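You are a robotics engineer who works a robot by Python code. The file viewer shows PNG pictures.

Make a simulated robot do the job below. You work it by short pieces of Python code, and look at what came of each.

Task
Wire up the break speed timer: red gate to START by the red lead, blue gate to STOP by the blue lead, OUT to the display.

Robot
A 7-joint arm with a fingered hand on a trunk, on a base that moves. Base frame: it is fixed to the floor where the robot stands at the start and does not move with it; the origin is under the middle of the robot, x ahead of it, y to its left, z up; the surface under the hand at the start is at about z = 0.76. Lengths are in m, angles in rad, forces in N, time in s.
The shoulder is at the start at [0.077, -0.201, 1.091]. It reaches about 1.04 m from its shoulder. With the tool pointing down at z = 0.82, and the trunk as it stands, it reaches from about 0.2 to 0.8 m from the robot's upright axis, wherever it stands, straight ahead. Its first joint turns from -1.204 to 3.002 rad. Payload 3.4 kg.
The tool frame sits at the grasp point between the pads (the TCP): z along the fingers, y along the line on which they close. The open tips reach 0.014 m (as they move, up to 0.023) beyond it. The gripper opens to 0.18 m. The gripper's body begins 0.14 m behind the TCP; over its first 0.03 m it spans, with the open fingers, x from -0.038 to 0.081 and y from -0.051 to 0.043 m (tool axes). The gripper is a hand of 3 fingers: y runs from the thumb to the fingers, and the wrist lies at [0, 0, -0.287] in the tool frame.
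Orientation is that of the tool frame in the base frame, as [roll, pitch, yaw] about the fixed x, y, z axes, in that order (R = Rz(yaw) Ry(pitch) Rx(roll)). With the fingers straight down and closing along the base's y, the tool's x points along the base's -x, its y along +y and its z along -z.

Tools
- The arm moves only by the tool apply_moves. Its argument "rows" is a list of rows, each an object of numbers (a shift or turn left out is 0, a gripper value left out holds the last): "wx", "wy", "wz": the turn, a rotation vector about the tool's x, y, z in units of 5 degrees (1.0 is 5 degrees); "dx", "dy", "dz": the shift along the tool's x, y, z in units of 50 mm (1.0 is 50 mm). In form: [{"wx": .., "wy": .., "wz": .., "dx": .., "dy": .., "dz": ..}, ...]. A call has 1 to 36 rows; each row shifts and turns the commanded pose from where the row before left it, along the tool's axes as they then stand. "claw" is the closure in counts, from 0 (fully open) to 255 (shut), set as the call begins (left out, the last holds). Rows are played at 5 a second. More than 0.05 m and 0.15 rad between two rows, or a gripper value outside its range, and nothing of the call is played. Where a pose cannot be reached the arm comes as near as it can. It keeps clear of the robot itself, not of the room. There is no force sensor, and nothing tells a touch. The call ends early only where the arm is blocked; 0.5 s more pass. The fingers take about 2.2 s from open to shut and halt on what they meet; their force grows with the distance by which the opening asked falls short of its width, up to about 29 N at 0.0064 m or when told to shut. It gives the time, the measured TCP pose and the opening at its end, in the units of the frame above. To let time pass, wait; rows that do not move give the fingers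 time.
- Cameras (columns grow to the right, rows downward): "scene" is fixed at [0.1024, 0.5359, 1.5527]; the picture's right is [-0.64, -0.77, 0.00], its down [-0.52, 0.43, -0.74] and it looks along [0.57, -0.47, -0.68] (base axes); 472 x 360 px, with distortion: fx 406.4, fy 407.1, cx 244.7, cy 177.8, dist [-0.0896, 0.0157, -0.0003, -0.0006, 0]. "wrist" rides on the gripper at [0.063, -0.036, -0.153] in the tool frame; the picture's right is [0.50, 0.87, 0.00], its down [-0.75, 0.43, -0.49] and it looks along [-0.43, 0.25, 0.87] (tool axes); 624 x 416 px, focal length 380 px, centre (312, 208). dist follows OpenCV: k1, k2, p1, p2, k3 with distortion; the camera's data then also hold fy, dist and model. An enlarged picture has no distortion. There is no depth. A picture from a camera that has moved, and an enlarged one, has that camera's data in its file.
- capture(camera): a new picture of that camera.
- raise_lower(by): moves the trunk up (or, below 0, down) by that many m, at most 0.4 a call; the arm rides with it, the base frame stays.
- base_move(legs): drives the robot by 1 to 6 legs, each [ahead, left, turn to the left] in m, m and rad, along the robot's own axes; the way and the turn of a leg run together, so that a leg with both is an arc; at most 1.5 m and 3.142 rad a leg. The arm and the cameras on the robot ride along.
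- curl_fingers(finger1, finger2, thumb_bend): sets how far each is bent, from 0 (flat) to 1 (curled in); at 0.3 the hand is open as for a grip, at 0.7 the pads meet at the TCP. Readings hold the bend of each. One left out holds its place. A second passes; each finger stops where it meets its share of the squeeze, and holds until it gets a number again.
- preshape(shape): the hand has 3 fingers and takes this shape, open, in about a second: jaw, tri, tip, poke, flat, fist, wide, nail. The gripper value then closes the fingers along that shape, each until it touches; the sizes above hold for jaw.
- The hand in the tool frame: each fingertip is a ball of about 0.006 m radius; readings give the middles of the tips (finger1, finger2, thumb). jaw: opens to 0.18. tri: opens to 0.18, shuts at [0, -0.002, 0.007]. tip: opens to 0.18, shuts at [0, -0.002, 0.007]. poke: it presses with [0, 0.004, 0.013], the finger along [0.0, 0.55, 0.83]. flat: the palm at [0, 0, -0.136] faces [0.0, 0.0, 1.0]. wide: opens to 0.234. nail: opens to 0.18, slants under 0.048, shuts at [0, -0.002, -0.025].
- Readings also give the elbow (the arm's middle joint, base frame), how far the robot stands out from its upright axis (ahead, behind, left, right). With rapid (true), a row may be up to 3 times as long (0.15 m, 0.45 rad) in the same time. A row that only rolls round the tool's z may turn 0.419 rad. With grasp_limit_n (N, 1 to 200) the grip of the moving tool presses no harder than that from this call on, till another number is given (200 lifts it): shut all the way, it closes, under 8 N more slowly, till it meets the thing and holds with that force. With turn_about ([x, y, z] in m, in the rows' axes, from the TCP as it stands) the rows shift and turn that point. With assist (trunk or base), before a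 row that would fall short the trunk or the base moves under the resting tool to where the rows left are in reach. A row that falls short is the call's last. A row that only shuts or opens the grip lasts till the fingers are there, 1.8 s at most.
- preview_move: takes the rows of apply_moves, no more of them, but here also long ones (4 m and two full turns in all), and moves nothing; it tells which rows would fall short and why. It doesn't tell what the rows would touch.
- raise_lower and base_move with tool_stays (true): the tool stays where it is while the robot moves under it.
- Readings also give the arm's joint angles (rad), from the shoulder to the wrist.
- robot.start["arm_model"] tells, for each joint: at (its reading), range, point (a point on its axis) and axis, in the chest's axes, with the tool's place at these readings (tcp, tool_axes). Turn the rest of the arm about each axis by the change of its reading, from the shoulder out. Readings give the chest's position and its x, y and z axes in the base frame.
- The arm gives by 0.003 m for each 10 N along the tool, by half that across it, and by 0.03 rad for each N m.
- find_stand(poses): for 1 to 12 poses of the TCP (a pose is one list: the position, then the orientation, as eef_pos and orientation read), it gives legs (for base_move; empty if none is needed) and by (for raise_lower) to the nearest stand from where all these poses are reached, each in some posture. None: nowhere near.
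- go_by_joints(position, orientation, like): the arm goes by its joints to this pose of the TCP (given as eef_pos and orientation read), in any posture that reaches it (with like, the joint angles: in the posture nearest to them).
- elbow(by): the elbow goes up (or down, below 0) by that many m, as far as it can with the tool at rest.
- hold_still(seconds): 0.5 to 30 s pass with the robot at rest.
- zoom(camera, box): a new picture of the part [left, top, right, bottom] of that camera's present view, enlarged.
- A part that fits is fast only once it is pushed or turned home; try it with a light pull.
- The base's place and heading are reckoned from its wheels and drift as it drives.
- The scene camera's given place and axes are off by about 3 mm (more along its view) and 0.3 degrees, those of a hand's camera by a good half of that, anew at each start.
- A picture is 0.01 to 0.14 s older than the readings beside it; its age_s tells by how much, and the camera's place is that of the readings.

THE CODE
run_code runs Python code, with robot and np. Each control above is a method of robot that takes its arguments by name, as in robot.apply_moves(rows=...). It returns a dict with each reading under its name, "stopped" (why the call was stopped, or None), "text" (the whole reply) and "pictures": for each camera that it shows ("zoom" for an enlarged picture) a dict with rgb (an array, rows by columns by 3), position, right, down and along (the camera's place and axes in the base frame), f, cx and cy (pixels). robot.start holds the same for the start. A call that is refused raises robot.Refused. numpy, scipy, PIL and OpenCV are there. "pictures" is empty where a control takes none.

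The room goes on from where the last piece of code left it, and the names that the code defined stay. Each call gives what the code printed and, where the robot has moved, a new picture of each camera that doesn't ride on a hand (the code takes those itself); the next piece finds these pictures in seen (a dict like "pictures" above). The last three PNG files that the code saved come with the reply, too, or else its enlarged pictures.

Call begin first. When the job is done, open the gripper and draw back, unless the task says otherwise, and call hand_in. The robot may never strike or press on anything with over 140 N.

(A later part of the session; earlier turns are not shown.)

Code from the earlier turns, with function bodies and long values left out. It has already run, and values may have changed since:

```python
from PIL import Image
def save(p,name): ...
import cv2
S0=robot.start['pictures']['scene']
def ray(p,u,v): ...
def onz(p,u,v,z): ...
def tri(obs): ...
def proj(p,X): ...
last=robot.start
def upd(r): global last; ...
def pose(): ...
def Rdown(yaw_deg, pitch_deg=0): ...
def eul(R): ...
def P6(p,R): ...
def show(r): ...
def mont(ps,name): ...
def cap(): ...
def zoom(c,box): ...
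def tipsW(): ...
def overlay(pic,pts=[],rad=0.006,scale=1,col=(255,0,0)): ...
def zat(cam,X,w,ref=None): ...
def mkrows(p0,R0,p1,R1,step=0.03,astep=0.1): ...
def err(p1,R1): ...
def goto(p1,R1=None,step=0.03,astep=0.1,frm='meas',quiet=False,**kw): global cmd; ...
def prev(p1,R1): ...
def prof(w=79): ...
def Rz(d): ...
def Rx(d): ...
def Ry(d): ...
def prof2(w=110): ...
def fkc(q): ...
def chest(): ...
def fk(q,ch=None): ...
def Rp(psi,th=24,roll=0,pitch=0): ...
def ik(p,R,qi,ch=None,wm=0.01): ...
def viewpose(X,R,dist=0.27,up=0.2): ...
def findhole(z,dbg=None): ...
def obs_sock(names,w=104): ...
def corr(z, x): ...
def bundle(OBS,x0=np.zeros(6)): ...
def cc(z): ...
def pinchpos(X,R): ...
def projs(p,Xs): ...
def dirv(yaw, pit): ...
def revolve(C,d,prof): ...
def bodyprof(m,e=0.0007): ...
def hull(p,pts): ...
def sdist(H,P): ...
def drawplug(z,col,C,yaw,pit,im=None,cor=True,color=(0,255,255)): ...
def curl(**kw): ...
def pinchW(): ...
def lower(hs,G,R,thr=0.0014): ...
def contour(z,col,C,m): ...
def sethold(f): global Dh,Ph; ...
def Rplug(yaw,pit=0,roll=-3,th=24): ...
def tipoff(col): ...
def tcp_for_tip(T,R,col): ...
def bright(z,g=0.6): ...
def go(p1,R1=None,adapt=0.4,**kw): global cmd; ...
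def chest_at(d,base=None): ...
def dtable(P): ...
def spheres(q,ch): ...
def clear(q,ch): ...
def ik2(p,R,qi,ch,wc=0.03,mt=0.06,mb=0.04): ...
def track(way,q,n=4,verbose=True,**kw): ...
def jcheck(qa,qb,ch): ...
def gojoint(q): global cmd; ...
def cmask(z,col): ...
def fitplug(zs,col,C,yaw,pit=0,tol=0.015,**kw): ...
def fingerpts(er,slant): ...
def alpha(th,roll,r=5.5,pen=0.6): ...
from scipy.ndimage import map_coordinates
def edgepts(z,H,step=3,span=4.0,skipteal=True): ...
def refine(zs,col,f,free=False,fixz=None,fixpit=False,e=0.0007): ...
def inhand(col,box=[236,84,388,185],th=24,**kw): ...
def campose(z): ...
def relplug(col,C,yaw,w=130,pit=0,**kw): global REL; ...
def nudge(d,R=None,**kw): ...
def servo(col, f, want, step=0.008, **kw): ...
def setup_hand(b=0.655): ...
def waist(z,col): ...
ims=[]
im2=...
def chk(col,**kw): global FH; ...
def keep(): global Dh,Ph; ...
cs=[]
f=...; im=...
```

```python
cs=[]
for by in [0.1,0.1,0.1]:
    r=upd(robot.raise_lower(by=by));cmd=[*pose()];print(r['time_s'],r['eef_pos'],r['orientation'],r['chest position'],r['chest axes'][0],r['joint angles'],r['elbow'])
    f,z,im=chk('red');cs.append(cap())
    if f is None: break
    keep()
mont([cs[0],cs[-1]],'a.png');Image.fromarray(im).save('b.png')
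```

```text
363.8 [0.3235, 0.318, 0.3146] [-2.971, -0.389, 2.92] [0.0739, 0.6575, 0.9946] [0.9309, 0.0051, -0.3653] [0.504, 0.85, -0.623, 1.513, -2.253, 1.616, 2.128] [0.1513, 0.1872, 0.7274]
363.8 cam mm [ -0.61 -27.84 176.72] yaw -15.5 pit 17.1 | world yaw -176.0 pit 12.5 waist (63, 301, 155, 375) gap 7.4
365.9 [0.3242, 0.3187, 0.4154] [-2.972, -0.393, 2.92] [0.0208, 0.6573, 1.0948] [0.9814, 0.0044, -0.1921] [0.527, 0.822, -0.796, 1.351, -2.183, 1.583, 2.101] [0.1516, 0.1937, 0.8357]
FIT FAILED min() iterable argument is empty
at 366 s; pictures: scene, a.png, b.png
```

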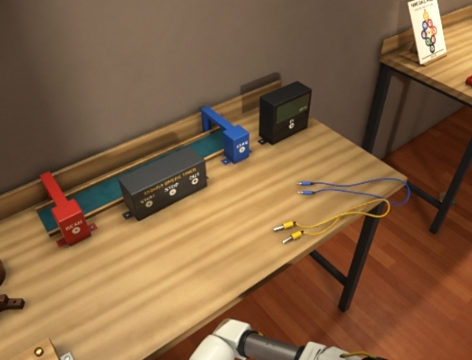

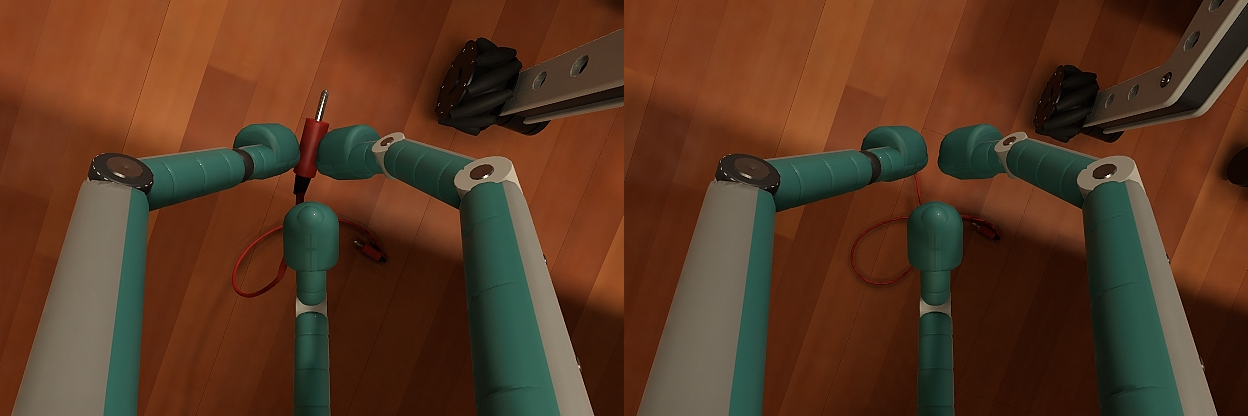

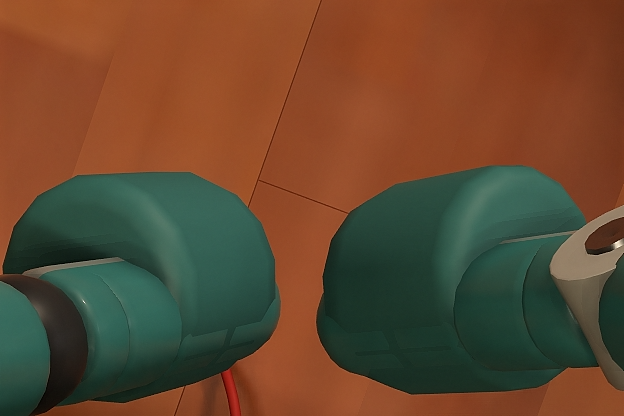

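```python
curl(finger1=0.4,thumb_bend=0.4)
r=upd(robot.raise_lower(by=-0.2));cmd=[*pose()]
go([0.40,0.38,0.17],Rp(-163,24,0))
c=cap();Image.fromarray(cv2.resize(bright(c,0.7),None,fx=1.6,fy=1.6,interpolation=cv2.INTER_CUBIC)).save('a.png');cF=c
z=zat('wrist',[0.40,0.44,0.008],110,c);Image.fromarray(bright(z,0.6)).save('b.png');zF=z;show(last);print(last['elbow'])
```

```text
bend [0.59, 0.74, 0.64] tips [[0.0265, 0.0155, 0.0114], [-0.0071, 0.0039, -0.0248], [-0.0003, -0.0347, 0.0134]] gap 0.0449
at [0.4011 0.3802 0.1712] err mm [1.1 0.2 1.2] deg [0.08 0.22 0.12] w 0.1126
{'time_s': 372.7, 'eef_pos': [0.4011, 0.3802, 0.1712], 'orientation': [-2.923, -0.364, 2.877], 'width': 0.1126, 'bend': [0.4, 0.74, 0.4], 'fingertips': [[0.0636, 0.0373, 0.0067], [-0.0071, 0.0039, -0.0248], [0.0004, -0.0739, 0.0071]], 'joint angles': [0.834, 0.691, -0.77, 1.382, -2.347, 1.59, 2.244]}
[0.244, 0.2341, 0.591]
at 373 s; pictures: scene, a.png, b.png
```

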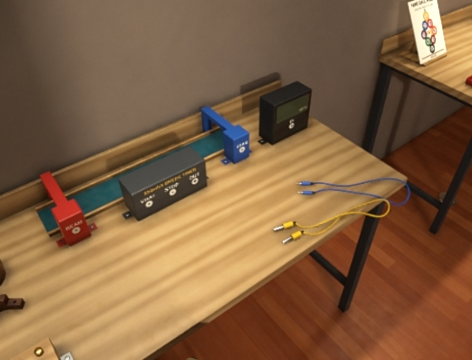

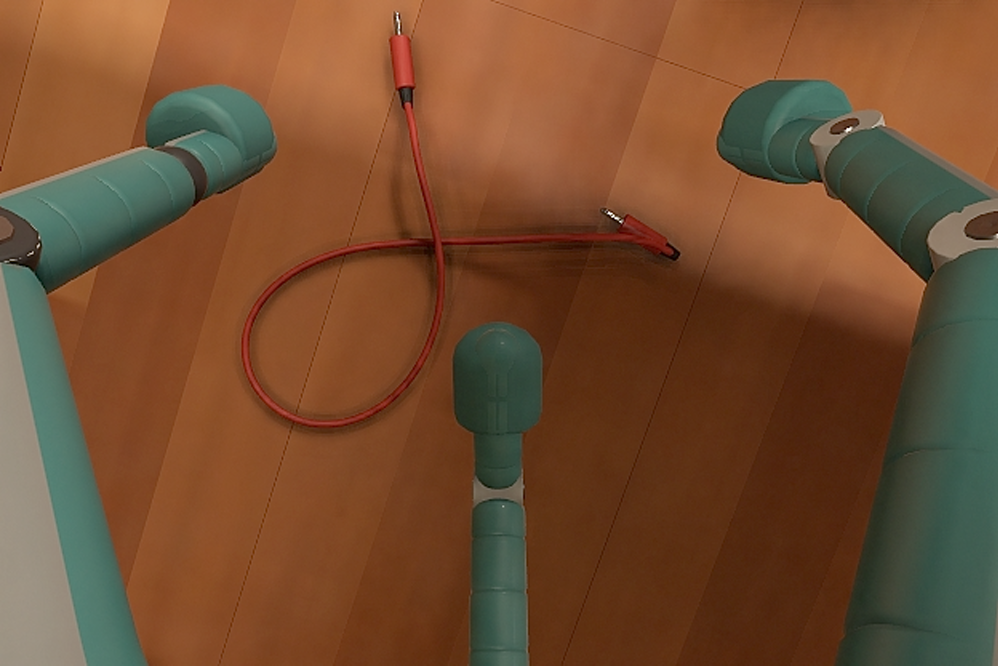

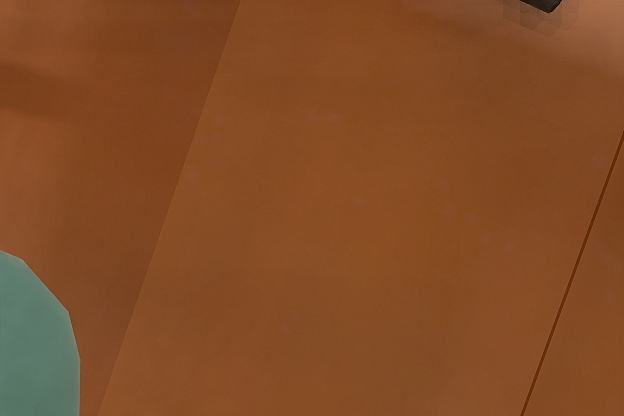

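```python
Xc=onz(cF,437/1.6,243/1.6,0.008);print('cross',Xc,'A',onz(cF,401/1.6,62/1.6,0.009),'B',onz(cF,645/1.6,232/1.6,0.009))
VW=[cF]
for R in [Rp(-163,55,0),Rp(-100,55,0),Rp(-60,50,0)]:
    pv=viewpose(Xc,R,0.36,0.15);t=prev(pv,R);print(pv,pv-R[:,2]*0.287,t[:100])
    if t.startswith('every'):
        go(pv,R);VW.append(cap());print(last['elbow'],clear(np.array(last['joint angles']),chest())[0].min())
mont([bright(v,0.7) for v in VW[1:3]],'a.png');Image.fromarray(bright(VW[-1],0.7)).save('b.png')
```

```text
cross [0.3897 0.3395 0.008 ] A [0.3047 0.2946 0.009 ] B [0.351  0.4453 0.009 ]
[0.5009 0.3725 0.1603] [0.7258 0.4413 0.3249] would fall short: row 3, 4 (row 3: the arm is stretched; short by 0.005 m and 0.017 rad; no clear po
[0.4108 0.4537 0.1603] [0.4516 0.6852 0.3249] every row is in reach
fingertips at the last pose, as now bent (base frame): [[0.342, 0.439, 0.185],
at [0.4112 0.4566 0.1594] err mm [ 0.4  2.9 -0.9] deg [-0.16  0.05 -0.18] w 0.1126
[0.3925, 0.4495, 0.5873] 0.03221530587650606
[0.3393 0.4287 0.1698] [0.2294 0.6191 0.3543] every row is in reach
fingertips at the last pose, as now bent (base frame): [[0.298, 0.369, 0.194],
at [0.3386 0.4288 0.1693] err mm [-0.7  0.1 -0.5] deg [0.14 0.01 0.14] w 0.1126
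[0.3944, 0.4078, 0.5975] 0.027259210246621104
at 378 s; pictures: scene, a.png, b.png
```

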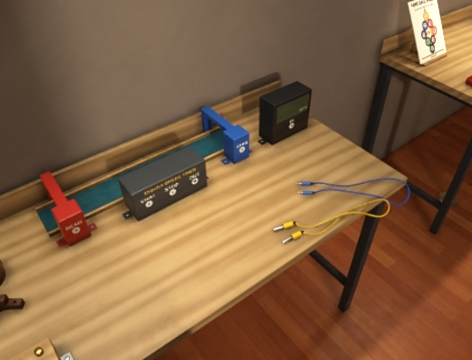

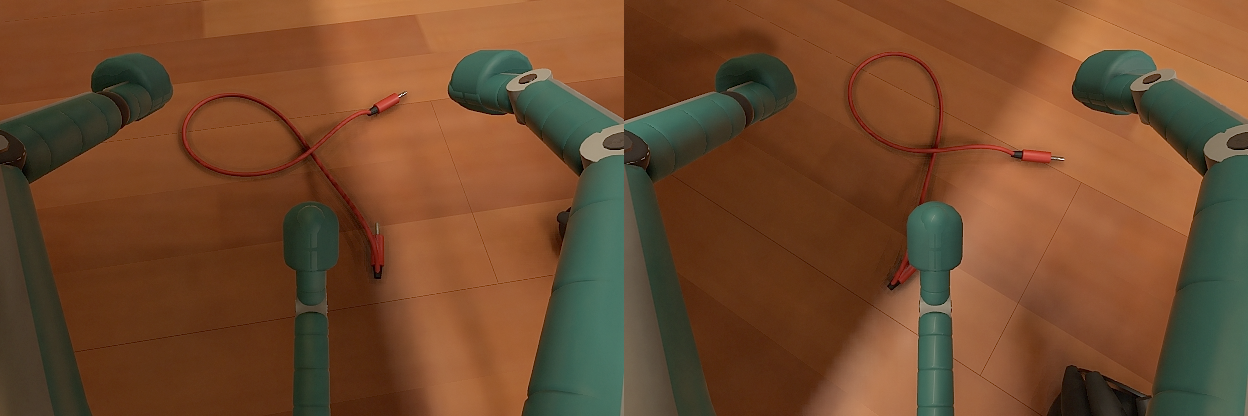

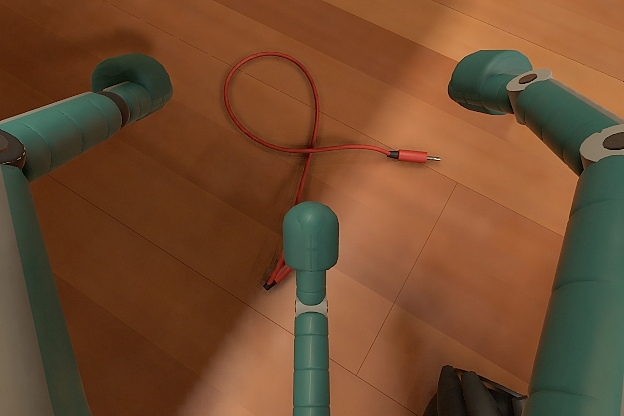

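```python
from scipy.ndimage import distance_transform_edt as edt
def sdf(v,col='red'):
    big={'rgb':cv2.resize(np.asarray(v['rgb']).astype(np.uint8),None,fx=3,fy=3,interpolation=cv2.INTER_CUBIC)}
    M=cmask(big,col);return (edt(1-M)-edt(M))/3
SD=[sdf(v) for v in VW];VC=[cc(v) for v in VW]
def samp(k,uv): return map_coordinates(SD[k],[[(uv[1]+.5)*3-.5],[(uv[0]+.5)*3-.5]],order=1,mode='nearest')[0]
pts=[(409,115),(414,140),(419,165),(426,192),(433,220),(440,262),(441,295),(431,340),(405,385),(365,414),(320,424),(275,410),(246,360),(258,305),(300,268),(350,250),(400,243),(470,241),(510,240),(550,238),(590,237),(615,237)]
for u,v in pts:
    u=(u+.5)/1.6-.5;v=(v+.5)/1.6-.5;best=[]
    hs=np.arange(0.0,0.045,0.0005)
    for k in (1,2):
        cs_=[samp(k,proj(VC[k],onz(VC[0],u,v,h))) for h in hs];best.append((round(hs[np.argmin(cs_)]*1000,1),round(min(cs_),1)))
    print(np.round(onz(VC[0],u,v,np.mean([b[0] for b in best])/1000),3),[(float(a),float(b)) for a,b in best])
print('A',tri([(VC[0],401/1.6,62/1.6),(VC[1],387,103),(VC[2],412,156)]))
```

```text
[0.331 0.307 0.015] [(15.0, -2.2), (14.0, -2.3)]
[0.344 0.315 0.024] [(24.0, -2.0), (23.5, -2.2)]
[0.356 0.321 0.025] [(25.5, -2.0), (24.5, -2.3)]
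[0.368 0.328 0.024] [(24.5, -2.0), (23.0, -2.1)]
[0.38  0.335 0.02 ] [(20.0, -2.0), (19.0, -2.0)]
[0.4   0.344 0.013] [(13.0, -2.9), (12.0, -2.4)]
[0.417 0.35  0.009] [(8.5, -2.2), (8.5, -2.0)]
[0.444 0.351 0.004] [(4.5, -2.0), (2.5, -2.0)]
[0.473 0.344 0.001] [(2.0, -2.2), (0.0, -1.7)]
[0.49  0.33  0.022] [(0.0, -1.6), (43.0, -2.0)]
[0.507 0.305 0.009] [(0.0, -0.4), (17.0, -2.1)]
[0.506 0.279 0.01 ] [(12.5, -2.1), (7.5, -2.0)]
[0.484 0.255 0.007] [(7.5, -2.1), (6.0, -2.3)]
[0.453 0.252 0.002] [(3.0, -1.8), (0.0, -1.6)]
[0.426 0.269 0.002] [(0.0, -1.9), (3.0, 0.2)]
[0.408 0.298 0.02 ] [(0.0, -1.2), (40.0, -2.1)]
[0.397 0.321 0.011] [(0.0, -1.0), (22.5, -2.0)]
[0.385 0.357 0.012] [(2.0, -2.1), (22.5, -2.3)]
[0.378 0.377 0.017] [(8.0, -2.4), (25.0, -2.2)]
[0.371 0.397 0.022] [(12.5, -2.4), (32.0, -1.7)]
[0.365 0.416 0.03 ] [(15.0, -2.7), (44.5, 14.0)]
[0.359 0.431 0.01 ] [(13.0, -2.8), (7.0, 7.0)]
A (array([0.3062, 0.2951, 0.009 ]), [0.0014, 0.0005, 0.0009])
at 378 s; pictures: none, as the robot has not moved
```

```python
KC=np.array([0.356,0.3215,0.025]);R=Rp(-152,20,0)
q,e,t,b=ik2(pinchpos(KC+[0,0,0.10],R),R,np.array([0.75,0.7,-0.8,1.3,-2.2,1.4,2.0]),chest(),mt=0.12);print(q,e,t,b,jcheck(np.array(last['joint angles']),q,chest()))
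if jcheck(np.array(last['joint angles']),q,chest())[0]>0.02 and e<0.01:
    gojoint(q)
    curl(finger1=0.62,thumb_bend=0.62)
    go(pinchpos(KC+[0,0,0.05],R),R)
    go(pinchpos(KC+[0,0,0.02],R),R,step=0.01)
    c=cap();z=zoom('wrist',[236,84,388,185]);zz=dict(cc(z));zz['rgb']=z['rgb'];mont([c,overlay(zz,[KC],rad=0.002,col=(0,255,255))],'a.png')
```

```text
[ 0.8354  0.8355 -0.9863  1.3778 -2.2965  1.3031  2.1265] 0.0004609411359752704 0.1471826177213232 0.29196574574060236 [0.027 0.056 0.118]
check [0.027 0.056 0.118]
[0.3636, 0.3263, 0.1306] [0.836, 0.848, -0.993, 1.401, -2.292, 1.306, 2.142] [0.2307, 0.1899, 0.6255] [ 0.84  0.84 -0.99  1.38 -2.3   1.3   2.13]
bend [0.5, 0.74, 0.53] tips [[0.0443, 0.0262, 0.0086], [-0.0071, 0.0039, -0.0248], [-0.0001, -0.0502, 0.0085]] gap 0.0764
at [0.3626 0.3276 0.0804] err mm [-1.2  2.   0.6] deg [ 0.24  0.   -0.09] w 0.0407
at [0.3653 0.327  0.049 ] err mm [ 1.5  1.4 -0.8] deg [-0.4   0.16 -0.23] w 0.0279
at 385 s; pictures: scene, a.png
```

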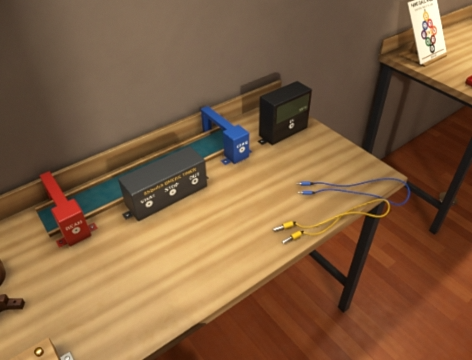

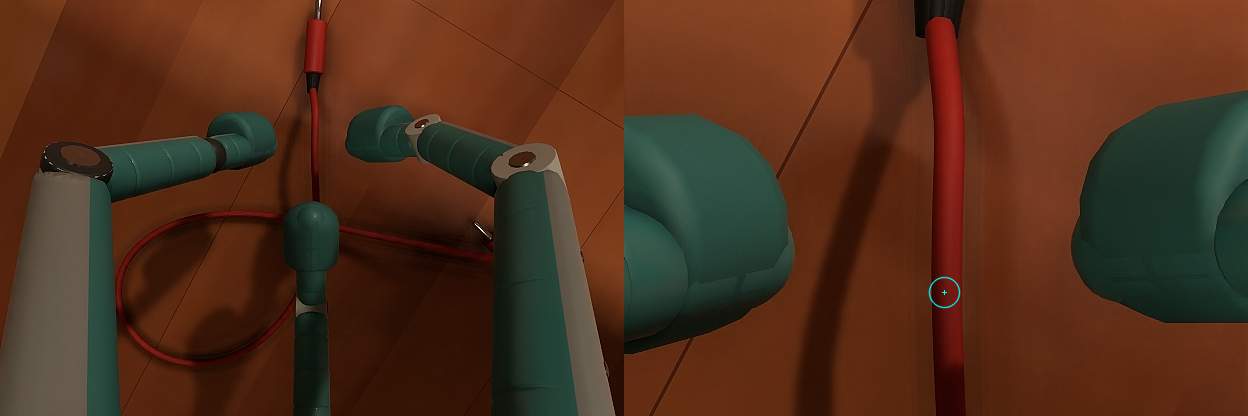

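```python
go(pinchpos(KC+Rz(-152)@np.array([0,-0.0015,-0.0035]),R),R,step=0.006,adapt=0)
z0=zoom('wrist',[236,84,388,185])
upd(robot.apply_moves(rows=[{}],grasp_limit_n=16))
curl(finger1=0.72,thumb_bend=0.72);upd(robot.hold_still(seconds=0.7));show(last)
z1=zoom('wrist',[236,84,388,185]);mont([z0,z1],'a.png')
nudge([0,0,0.04],step=0.008);show(last)
mont([cap(),zoom('wrist',[236,84,388,185])],'b.png')
```

```text
at [0.3627 0.326  0.0266] err mm [-0.4 -0.9  0.3] deg [ 0.02 -0.1   0.32] w 0.0279
bend [0.7, 0.74, 0.69] tips [[0.0039, 0.0035, 0.0061], [-0.0071, 0.0039, -0.0248], [0.0002, -0.0077, 0.007]] gap -0.0002
{'time_s': 388.3, 'eef_pos': [0.3629, 0.3262, 0.0264], 'orientation': [-2.962, -0.299, 3.085], 'width': 0.0005, 'bend': [0.7, 0.74, 0.69], 'fingertips': [[0.0047, 0.0051, 0.0055], [-0.0071, 0.0039, -0.0248], [0.0002, -0.0077, 0.007]], 'joint angles': [0.846, 0.628, -1.0, 0.97, -2.346, 1.107, 1.977]}
{'time_s': 390.0, 'eef_pos': [0.3629, 0.3269, 0.0668], 'orientation': [-2.962, -0.299, 3.085], 'width': 0.0005, 'bend': [0.7, 0.74, 0.69], 'fingertips': [[0.0047, 0.0051, 0.0055], [-0.0071, 0.0039, -0.0248], [0.0002, -0.0077, 0.007]], 'joint angles': [0.834, 0.723, -1.0, 1.159, -2.335, 1.19, 2.051]}
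at 390 s; pictures: scene, a.png, b.png
```

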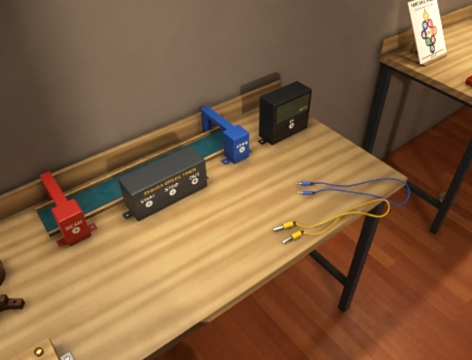

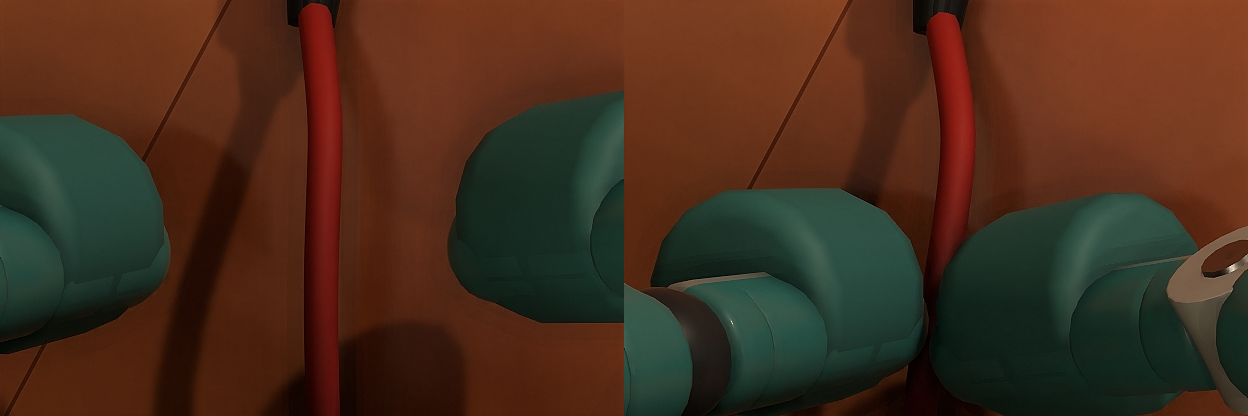

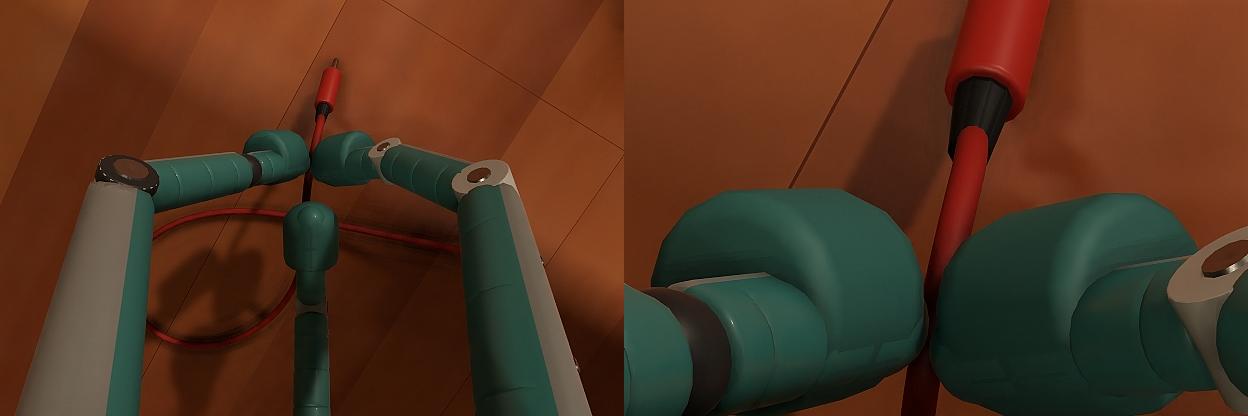

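```python
def held():
    z=zoom('wrist',[280,130,344,173]);M=cmask(z,'red');n=int(M.sum());print(last['time_s'],last['eef_pos'],'red px',n,'w',last['width']);return n>1500,z
nudge([-0.03,-0.03,0.14],step=0.012);ok,z=held();cs=[cap()]
for by in [0.1,0.1,0.12,0.12]:
    if not ok: break
    r=upd(robot.raise_lower(by=by));cmd=[*pose()];print(r['chest position'],r['chest axes'][0],r['joint angles'],r['elbow'])
    ok,z=held();cs.append(cap())
mont([cs[0],cs[-1]],'a.png');save(z,'b.png')
```

```text
393.1 [0.3317, 0.2958, 0.2061] red px 14954 w 0.0005
[0.0726, 0.6583, 0.9957] [0.9315, 0.0051, -0.3637] [0.576, 0.944, -0.812, 1.559, -2.264, 1.461, 2.087] [0.1597, 0.1621, 0.7522]
395.1 [0.3325, 0.2957, 0.3063] red px 15910 w 0.0005
[0.0213, 0.6572, 1.0958] [0.9814, 0.0044, -0.1918] [0.513, 0.869, -0.836, 1.417, -2.258, 1.491, 2.014] [0.1477, 0.1877, 0.8474]
397.3 [0.3325, 0.2961, 0.4058] red px 16759 w 0.0005
[-0.0199, 0.6565, 1.2162] [0.9984, 0.0038, -0.0566] [0.501, 0.819, -0.918, 1.288, -2.234, 1.477, 1.977] [0.1368, 0.1966, 0.9705]
399.7 [0.3331, 0.2956, 0.527] red px 22039 w 0.0005
[-0.0336, 0.6554, 1.3362] [1.0, 0.0035, -0.008] [0.515, 0.805, -0.981, 1.227, -2.194, 1.461, 1.965] [0.1397, 0.2024, 1.0955]
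402.1 [0.332, 0.2952, 0.6467] red px 19666 w 0.0005
at 402 s; pictures: scene, a.png, b.png
```

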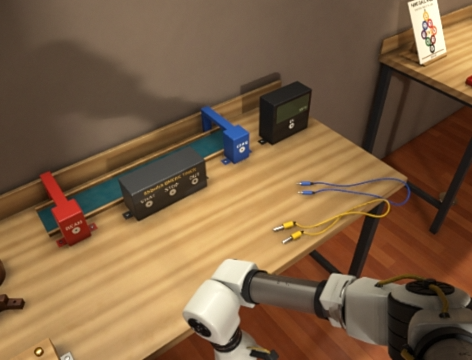

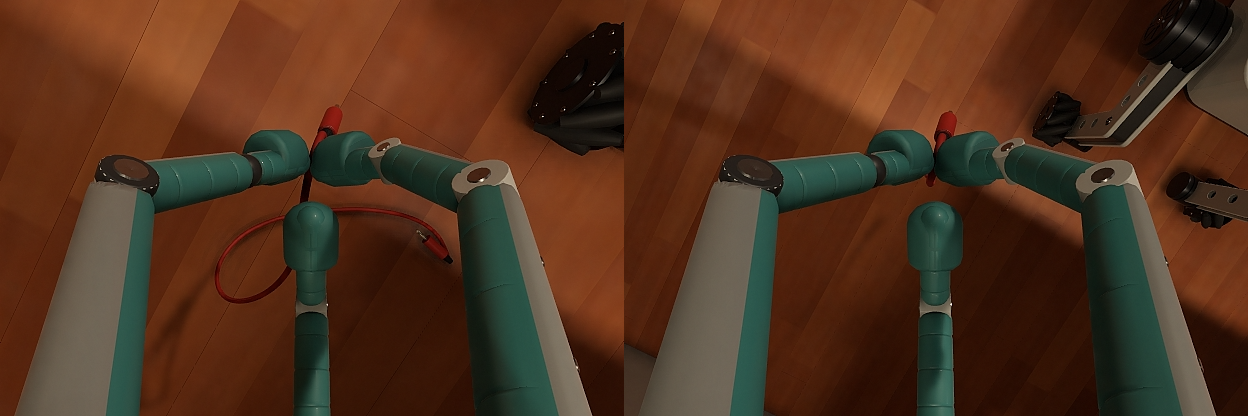

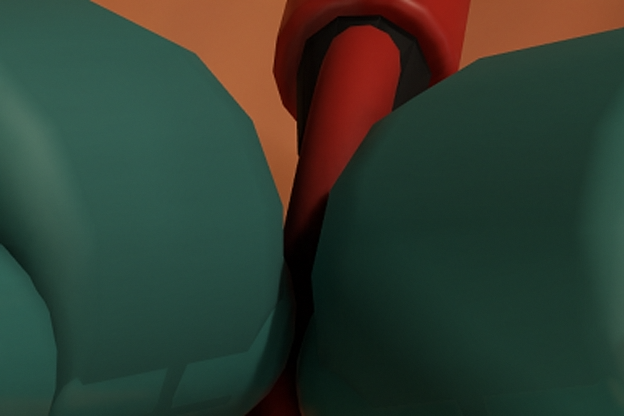

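```python
r=upd(robot.raise_lower(by=0.095));cmd=[*pose()];print(r['text']);ok,z=held()
def track2(way,q,ch,n=3,**kw):
    out=[]
    for (a,b) in zip(way[:-1],way[1:]):
        for t in np.linspace(0,1,n+1)[1:]:
            w=np.array(a)*(1-t)+np.array(b)*t
            R=Rp(w[3],w[4],0)
            q2,e,tb,bb=ik2(w[:3],R,q,ch,**kw);dq=np.abs(q2-q).max();q=q2;out.append((w,q))
            print(np.round(w,2),np.round(q,2),f'e={e:.3f} tab={tb:.3f} body={bb:.3f} dq={dq:.2f}',np.round(fk(q,ch)[2][3],2))
    return out
way=[[0.332,0.295,0.742,-152,20],[0.33,0.29,0.95,-90,20],[0.38,0.29,1.15,-40,22],[0.42,0.3,1.33,0,24],[0.66,0.3,1.33,0,24]]
path=track2(way,np.array(last['joint angles']),chest())
```

```text
time_s: 406.7
eef_pos: [0.3329, 0.2948, 0.741]
orientation: [-2.967, -0.302, 3.082]
width: 0.0005
shape: fingers
bend: [0.7, 0.74, 0.69]
fingertips: [[0.0047, 0.0051, 0.0055], [-0.0071, 0.0039, -0.0248], [0.0002, -0.0077, 0.007]]
joint angles: [0.534, 0.806, -1.023, 1.218, -2.171, 1.445, 1.972]
elbow: [0.1442, 0.2018, 1.1925]
trunk travel left (down, up): [-0.538, 0.005]
robot x, y, heading: [-0.0365, 0.66, 0.01]
stands out: [0.535, 0.277, 0.262, 0.547]
chest position: [-0.0355, 0.6548, 1.4299]
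chest axes: [[1.0, 0.0035, -0.0017], [-0.0035, 1.0, 0.0048], [0.0017, -0.0048, 1.0]]
406.7 [0.3329, 0.2948, 0.741] red px 20121 w 0.0005
[   0.33    0.29    0.81 -131.33   20.  ] [ 0.7   0.94 -1.24  1.5  -2.14  1.49  1.84] e=0.000 tab=0.081 body=0.277 dq=0.28 [0.15 0.16 1.24]
[   0.33    0.29    0.88 -110.67   20.  ] [ 0.9   1.06 -1.42  1.75 -2.14  1.52  1.66] e=0.000 tab=0.133 body=0.255 dq=0.26 [0.15 0.14 1.3 ]
[  0.33   0.29   0.95 -90.    20.  ] [ 1.08  1.18 -1.53  1.98 -2.14  1.55  1.42] e=0.000 tab=0.193 body=0.224 dq=0.25 [0.14 0.11 1.35]
[  0.35   0.29   1.02 -73.33  20.67] [ 1.27  1.25 -1.59  2.11 -2.1   1.58  1.15] e=0.000 tab=0.245 body=0.214 dq=0.27 [0.13 0.1  1.38]
[  0.36   0.29   1.08 -56.67  21.33] [ 1.44  1.33 -1.59  2.19 -2.04  1.58  0.82] e=0.000 tab=0.303 body=0.210 dq=0.32 [0.1  0.09 1.41]
[  0.38   0.29   1.15 -40.    22.  ] [ 1.58  1.41 -1.55  2.22 -1.93  1.57  0.45] e=0.000 tab=0.362 body=0.216 dq=0.37 [0.07 0.08 1.43]
[  0.39   0.29   1.21 -26.67  22.67] [ 1.7   1.45 -1.5   2.2  -1.81  1.58  0.14] e=0.000 tab=0.418 body=0.226 dq=0.31 [0.06 0.08 1.44]
[  0.41   0.3    1.27 -13.33  23.33] [ 1.8   1.46 -1.46  2.13 -1.69  1.6  -0.17] e=0.000 tab=0.474 body=0.250 dq=0.31 [0.05 0.08 1.45]
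[ 0.42  0.3   1.33  0.   24.  ] [ 1.92  1.44 -1.44  2.01 -1.56  1.63 -0.47] e=0.000 tab=0.531 body=0.287 dq=0.31 [0.06 0.08 1.46]
[ 0.5   0.3   1.33  0.   24.  ] [ 1.93  1.28 -1.54  1.79 -1.59  1.55 -0.54] e=0.000 tab=0.525 body=0.338 dq=0.22 [0.11 0.1  1.48]
[ 0.58  0.3   1.33  0.   24.  ] [ 1.92  1.11 -1.6   1.53 -1.6   1.48 -0.63] e=0.000 tab=0.525 body=0.336 dq=0.26 [0.17 0.13 1.5 ]
[ 0.66  0.3   1.33  0.   24.  ] [ 1.89  0.93 -1.62  1.22 -1.58  1.43 -0.76] e=0.000 tab=0.525 body=0.323 dq=0.31 [0.22 0.17 1.51]
at 407 s; pictures: scene, 537_zoom.png
```

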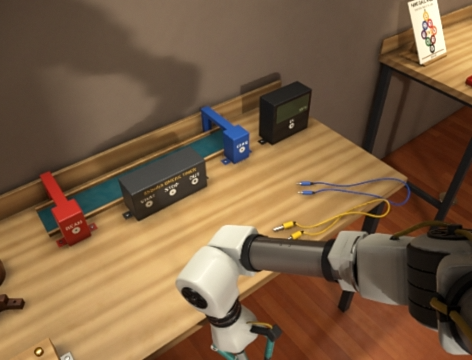

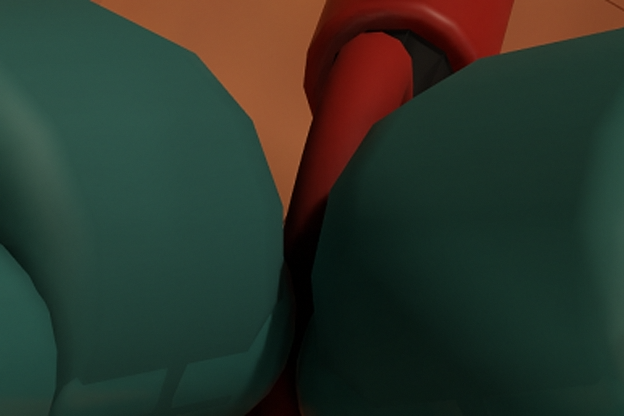

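```python
for w in way[1:4]:
    r=go(w[:3],Rp(w[3],w[4],0),step=0.011,astep=0.055);print(r['joint angles'],r['elbow']);ok,z=held()
    if not ok or np.linalg.norm(pose()[0]-w[:3])>0.02: break
s=robot.capture(camera='scene')['pictures']['scene'];mont([s,cap()],'a.png')
```

```text
at [0.3298 0.2915 0.9493] err mm [-0.2  1.5 -0.7] deg [-0.15  0.12 -0.14] w 0.0005
[0.738, 1.157, -1.114, 2.009, -2.232, 1.676, 1.346] [0.116, 0.1228, 1.3065]
414.0 [0.3298, 0.2915, 0.9493] red px 22344 w 0.0005
at [0.3802 0.2916 1.1507] err mm [0.2 1.6 0.7] deg [ 0.01 -0.13  0.33] w 0.0005
[1.014, 1.388, -0.923, 2.243, -1.979, 1.679, 0.422] [0.0744, 0.0868, 1.3961]
419.4 [0.3802, 0.2916, 1.1507] red px 25656 w 0.0005
at [0.4184 0.3012 1.3309] err mm [-1.6  1.2  0.9] deg [-0.23  0.08 -0.11] w 0.0005
[1.358, 1.393, -0.799, 2.03, -1.613, 1.752, -0.457] [0.0751, 0.0856, 1.4311]
423.5 [0.4184, 0.3012, 1.3309] red px 25501 w 0.0005
at 424 s; pictures: scene, a.png
```

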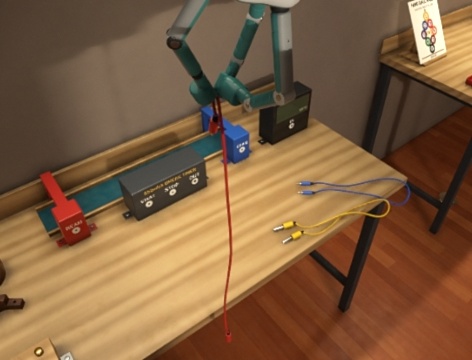

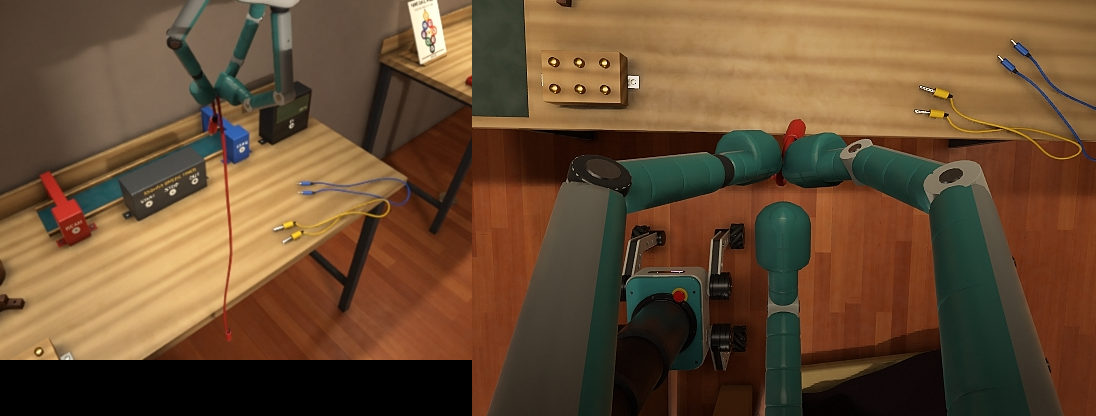

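```python
upd(robot.hold_still(seconds=3))
o,d=ray(S0,228,343);pw=pinchW();t=((pw[:2]-o[:2])@d[:2])/(d[:2]@d[:2]);print(o+t*d,pw)
mont([zoom('scene',[188,300,268,360]),zoom('scene',[178,80,258,140])],'a.png')
```

```text
[0.4333 0.3101 0.698 ] [0.4272 0.3013 1.3268]
at 429 s; pictures: scene, a.png
```

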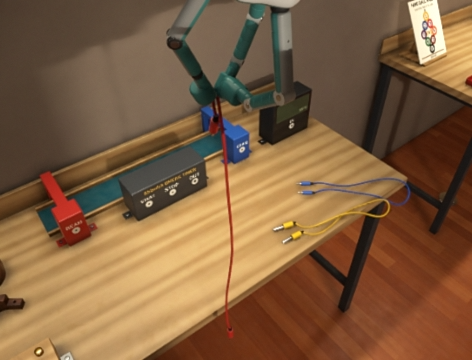

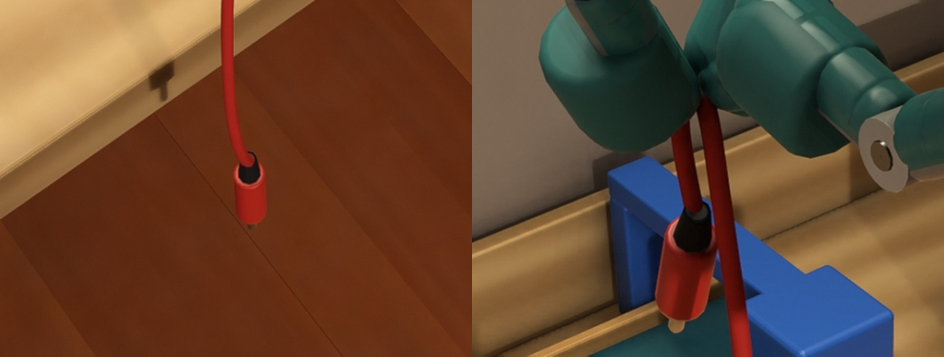

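```python
R=Rp(0,24,0)
print(prev([0.42,0.3,1.44],R)[:200])
r=go([0.42,0.3,1.44],R,step=0.011);ok,z=held();print(r['joint angles'])
s=robot.capture(camera='scene')['pictures']['scene'];save(s,'a.png')
print(prev([0.66,0.3,1.44],R)[:200])
```

```text
every row is in reach
fingertips at the last pose, as now bent (base frame): [[0.422, 0.295, 1.435], [0.403, 0.3, 1.459], [0.427, 0.307, 1.435]]
at [0.4169 0.3014 1.4416] err mm [-3.1  1.4  1.6] deg [-0.23  0.08 -0.11] w 0.0005
431.8 [0.4169, 0.3014, 1.4416] red px 23935 w 0.0005
[1.663, 1.23, -0.833, 1.847, -1.573, 2.018, -0.473]
every row is in reach
fingertips at the last pose, as now bent (base frame): [[0.664, 0.295, 1.435], [0.644, 0.301, 1.459], [0.668, 0.307, 1.434]]
at 432 s; pictures: scene, a.png
```

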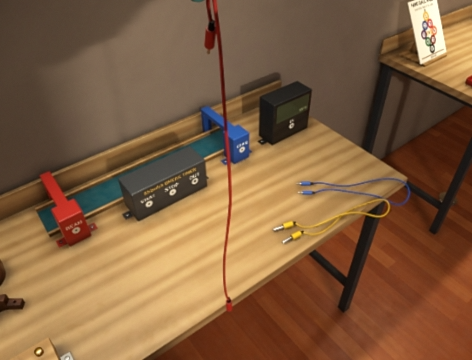

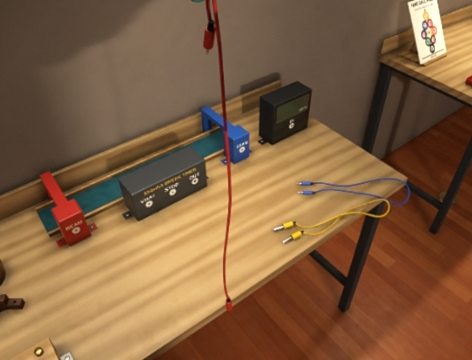

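```python
r=go([0.66,0.3,1.44],R,step=0.011);ok,z=held();print(r['joint angles'])
r=go([0.66,0.3,1.41],R,step=0.011)
s=robot.capture(camera='scene')['pictures']['scene'];save(s,'a.png')
r=upd(robot.base_move(legs=[[0.15,-0.36,-0.01]],tool_stays=True));r=upd(robot.hold_still(seconds=1.5));print(r['text']);cmd=[*pose()];ok,z=held()
save(cap(),'b.png')
```

```text
at [0.6607 0.3015 1.4396] err mm [ 0.7  1.5 -0.4] deg [-0.35  0.09  0.02] w 0.0005
438.2 [0.6607, 0.3015, 1.4396] red px 25422 w 0.0005
[1.824, 0.801, -1.141, 1.054, -1.84, 1.778, -0.848]
at [0.6618 0.3009 1.4088] err mm [ 1.8  0.9 -1.2] deg [-0.07 -0.16 -0.13] w 0.0005
time_s: 449.7
eef_pos: [0.6628, 0.3068, 1.4089]
orientation: [-2.919, -0.357, -0.566]
width: 0.0005
shape: fingers
bend: [0.71, 0.74, 0.69]
fingertips: [[0.0032, 0.0048, 0.0047], [-0.0071, 0.0039, -0.0248], [0.0006, -0.0082, 0.007]]
joint angles: [1.81, 0.375, -1.159, 1.581, -1.747, 1.908, 0.084]
elbow: [0.4847, -0.0094, 1.5246]
trunk travel left (down, up): [-0.531, 0.011]
robot x, y, heading: [0.1127, 0.3116, -0.006]
stands out: [0.572, 0.286, 0.268, 0.4]
chest position: [0.1159, 0.3052, 1.424]
chest axes: [[1.0, -0.009, -0.003], [0.009, 1.0, 0.0029], [0.0029, -0.0029, 1.0]]
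449.7 [0.6628, 0.3068, 1.4089] red px 26168 w 0.0005
at 450 s; pictures: scene, a.png, b.png
```

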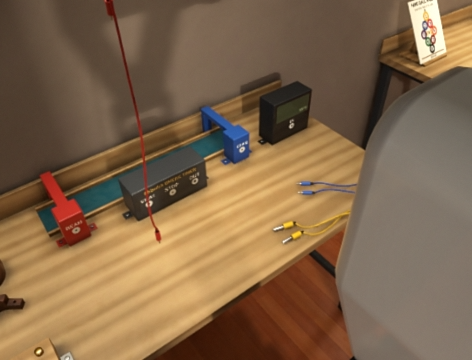

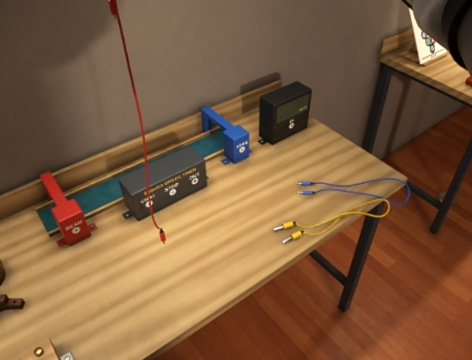

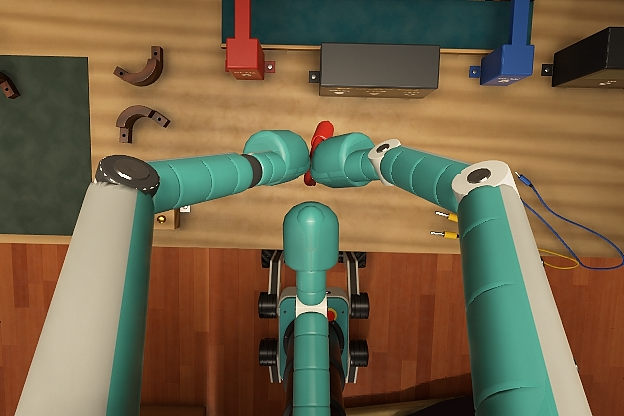

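```python
c=cc(cap())
for n,uv in [('timer FL',(321,96)),('timer FR',(437,98)),('edge L',(100,245)),('edge R',(440,253)),('tab',(190,209)),('bracket',(168,123))]: print(n,onz(c,*uv,0.762))
upd(robot.hold_still(seconds=2))
s=robot.capture(camera='scene')['pictures']['scene'];zz=zoom('scene',[120,205,200,265]);save(zz,'a.png')
print(pinchW())
for h in [0.757,0.77,0.78,0.79]: print(onz(S0,159,243,h))
```

```text
timer FL [0.8239 0.2872 0.762 ]
timer FR [0.8188 0.042  0.762 ]
edge L [0.5056 0.7737 0.762 ]
edge R [0.4859 0.0261 0.762 ]
tab [0.5846 0.5727 0.762 ]
bracket [0.769  0.6134 0.762 ]
[0.6719 0.3068 1.4048]
[0.7216 0.3005 0.757 ]
[0.7114 0.3043 0.77  ]
[0.7037 0.3073 0.78  ]
[0.6959 0.3102 0.79  ]
at 453 s; pictures: scene, a.png
```

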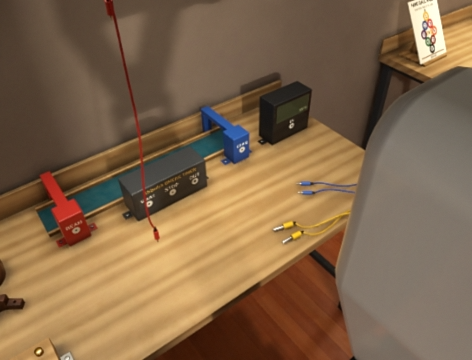

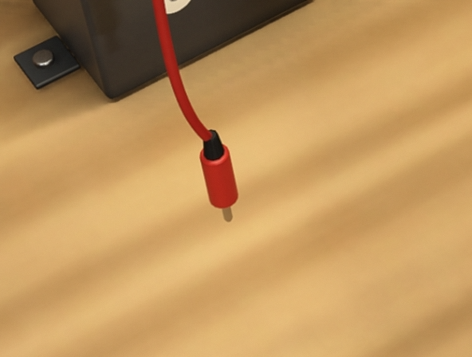

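```python
R=Rp(0,24,0)
def pg(P,R_=None,**kw):
    R_=cmd[1] if R_ is None else R_
    return go(pinchpos(P,R_),R_,**kw)
pg([0.745,0.245,1.39],R,step=0.008);upd(robot.hold_still(seconds=2))
ims=[zoom('scene',[120,165,240,255])]
pg([0.745,0.245,1.36],R,step=0.005);ims.append(zoom('scene',[120,165,240,255]))
mont(ims,'a.png')
pg([0.70,0.245,1.345],R,step=0.006);ims=[zoom('scene',[120,165,240,255])]
pg([0.66,0.245,1.30],R,step=0.006);ims.append(zoom('scene',[120,165,240,255]))
mont(ims,'b.png')
```

```text
at [0.7335 0.2461 1.394 ] err mm [-2.4  1.1 -0.1] deg [ 0.15  0.18 -0.01] w 0.0005
at [0.7359 0.2442 1.3645] err mm [ 0.  -0.8  0.4] deg [ 0.14 -0.03 -0.08] w 0.0005
at [0.6928 0.2445 1.3505] err mm [ 1.9 -0.5  1.4] deg [ 0.22 -0.21 -0.08] w 0.0005
at [0.6502 0.2439 1.3039] err mm [-0.7 -1.1 -0.2] deg [-0.48 -0.11  0.08] w 0.0005
at 466 s; pictures: scene, a.png, b.png
```

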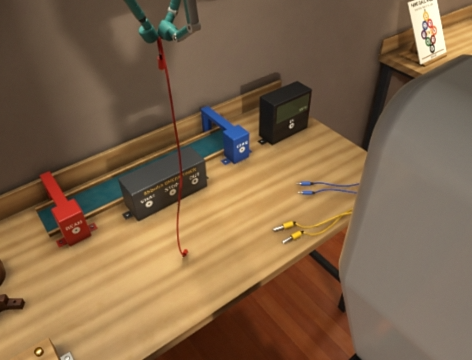

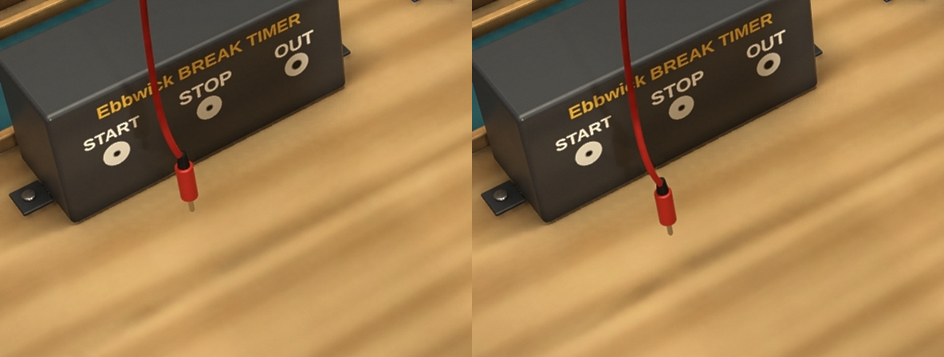

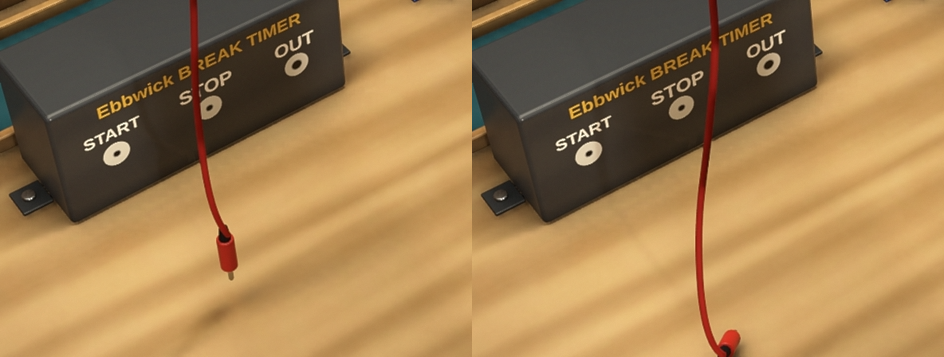

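```python
ims=[zoom('scene',[130,190,250,280])]
pg([0.66,0.245,1.35],R,step=0.006);pg([0.765,0.25,1.35],R,step=0.006);upd(robot.hold_still(seconds=2))
for zt in [1.33,1.32]:
    pg([0.765,0.25,zt],R,step=0.004);ims.append(zoom('scene',[120,175,240,265]))
mont(ims,'a.png')
```

```text
at [0.6506 0.2451 1.354 ] err mm [-0.3  0.1 -0.1] deg [-0.48 -0.11  0.08] w 0.0005
at [0.7562 0.2505 1.3551] err mm [0.3 0.5 1. ] deg [-0.14  0.02  0.1 ] w 0.0005
at [0.7552 0.2481 1.3341] err mm [-0.7 -1.9 -0. ] deg [-0.19 -0.15  0.06] w 0.0005
at [0.7564 0.2504 1.3235] err mm [ 0.5  0.4 -0.6] deg [0.3  0.22 0.09] w 0.0005
at 478 s; pictures: scene, a.png
```

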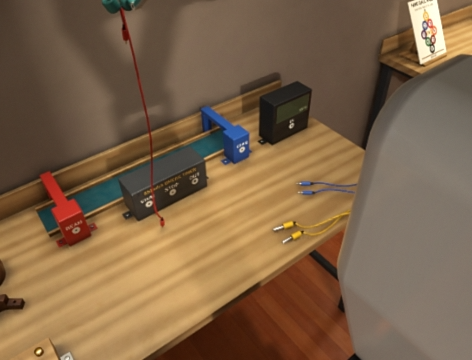

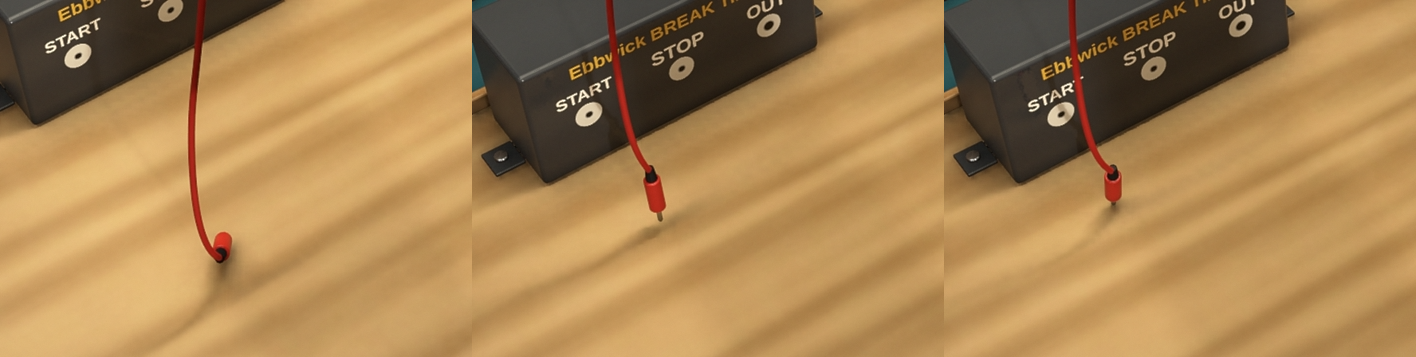

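```python
ims=[]
for P in [[0.72,0.255,1.275],[0.665,0.255,1.21],[0.615,0.285,1.15]]:
    pg(P,R,step=0.008);ims.append(zoom('scene',[80,180,260,316]))
mont(ims,'a.png')
r=upd(robot.raise_lower(by=-0.3,tool_stays=True));print(r['text']);cmd=[*pose()]
```

```text
at [0.7127 0.2552 1.2801] err mm [1.8 0.2 1. ] deg [0.34 0.19 0.05] w 0.0005
at [0.6578 0.2549 1.2126] err mm [ 1.9 -0.1 -1.5] deg [ 0.17 -0.18  0.07] w 0.0005
at [0.6073 0.2874 1.154 ] err mm [ 1.4  2.4 -0.1] deg [ 0.17 -0.18  0.07] w 0.0005
time_s: 492.2
eef_pos: [0.6074, 0.2874, 1.1538]
orientation: [-2.918, -0.361, -0.564]
width: 0.0005
shape: fingers
bend: [0.71, 0.74, 0.69]
fingertips: [[0.0032, 0.0048, 0.0047], [-0.0071, 0.0039, -0.0248], [-0.0004, -0.0072, 0.0074]]
joint angles: [2.068, 0.445, -1.14, 1.785, -1.539, 1.974, 0.278]
elbow: [0.5025, -0.0336, 1.2705]
trunk travel left (down, up): [-0.238, 0.305]
robot x, y, heading: [0.1127, 0.3116, -0.006]
stands out: [0.517, 0.286, 0.268, 0.421]
chest position: [0.1563, 0.3055, 1.1342]
chest axes: [[0.9902, -0.0085, -0.1393], [0.009, 1.0, 0.003], [0.1392, -0.0042, 0.9902]]
at 492 s; pictures: scene, a.png
```

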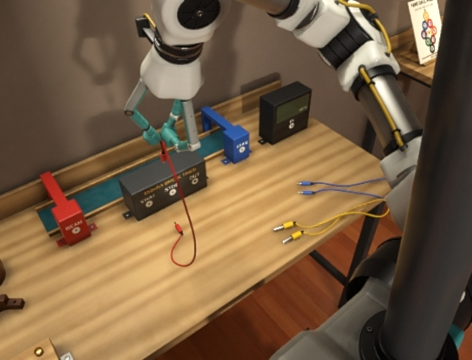

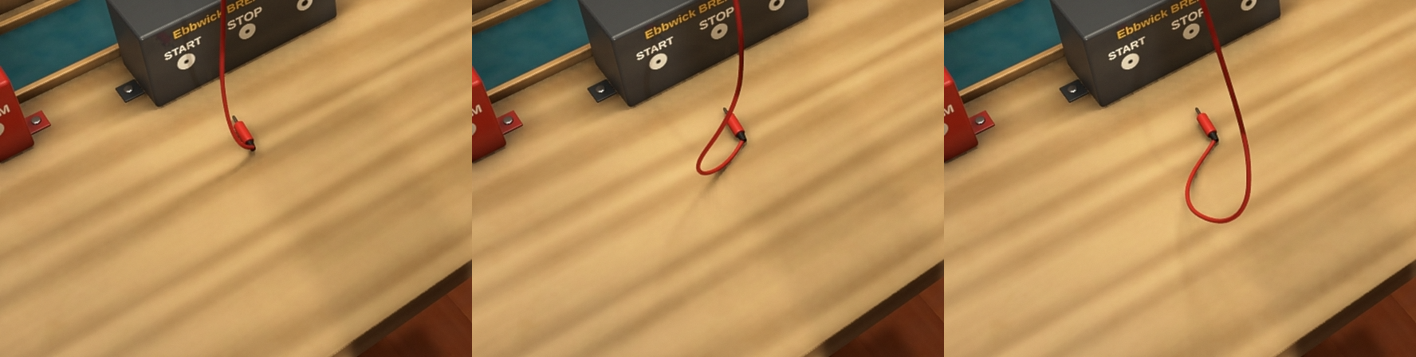

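```python
R=Rp(0,24,0);ims=[]
for P in [[0.60,0.37,1.09],[0.61,0.45,1.02],[0.66,0.48,0.96]]:
    pg(P,R,step=0.008);ims.append(zoom('scene',[40,180,260,346]))
mont(ims,'a.png');save(cap(),'b.png')
```

```text
at [0.5907 0.3698 1.095 ] err mm [-0.2 -0.2  0.9] deg [-0.02  0.01 -0.03] w 0.0005
at [0.6027 0.4497 1.0234] err mm [ 1.8 -0.3 -0.7] deg [-0.02  0.01 -0.03] w 0.0005
at [0.6505 0.4792 0.9625] err mm [-0.4 -0.8 -1.6] deg [-0.02  0.01 -0.03] w 0.0005
at 502 s; pictures: scene, a.png, b.png
```

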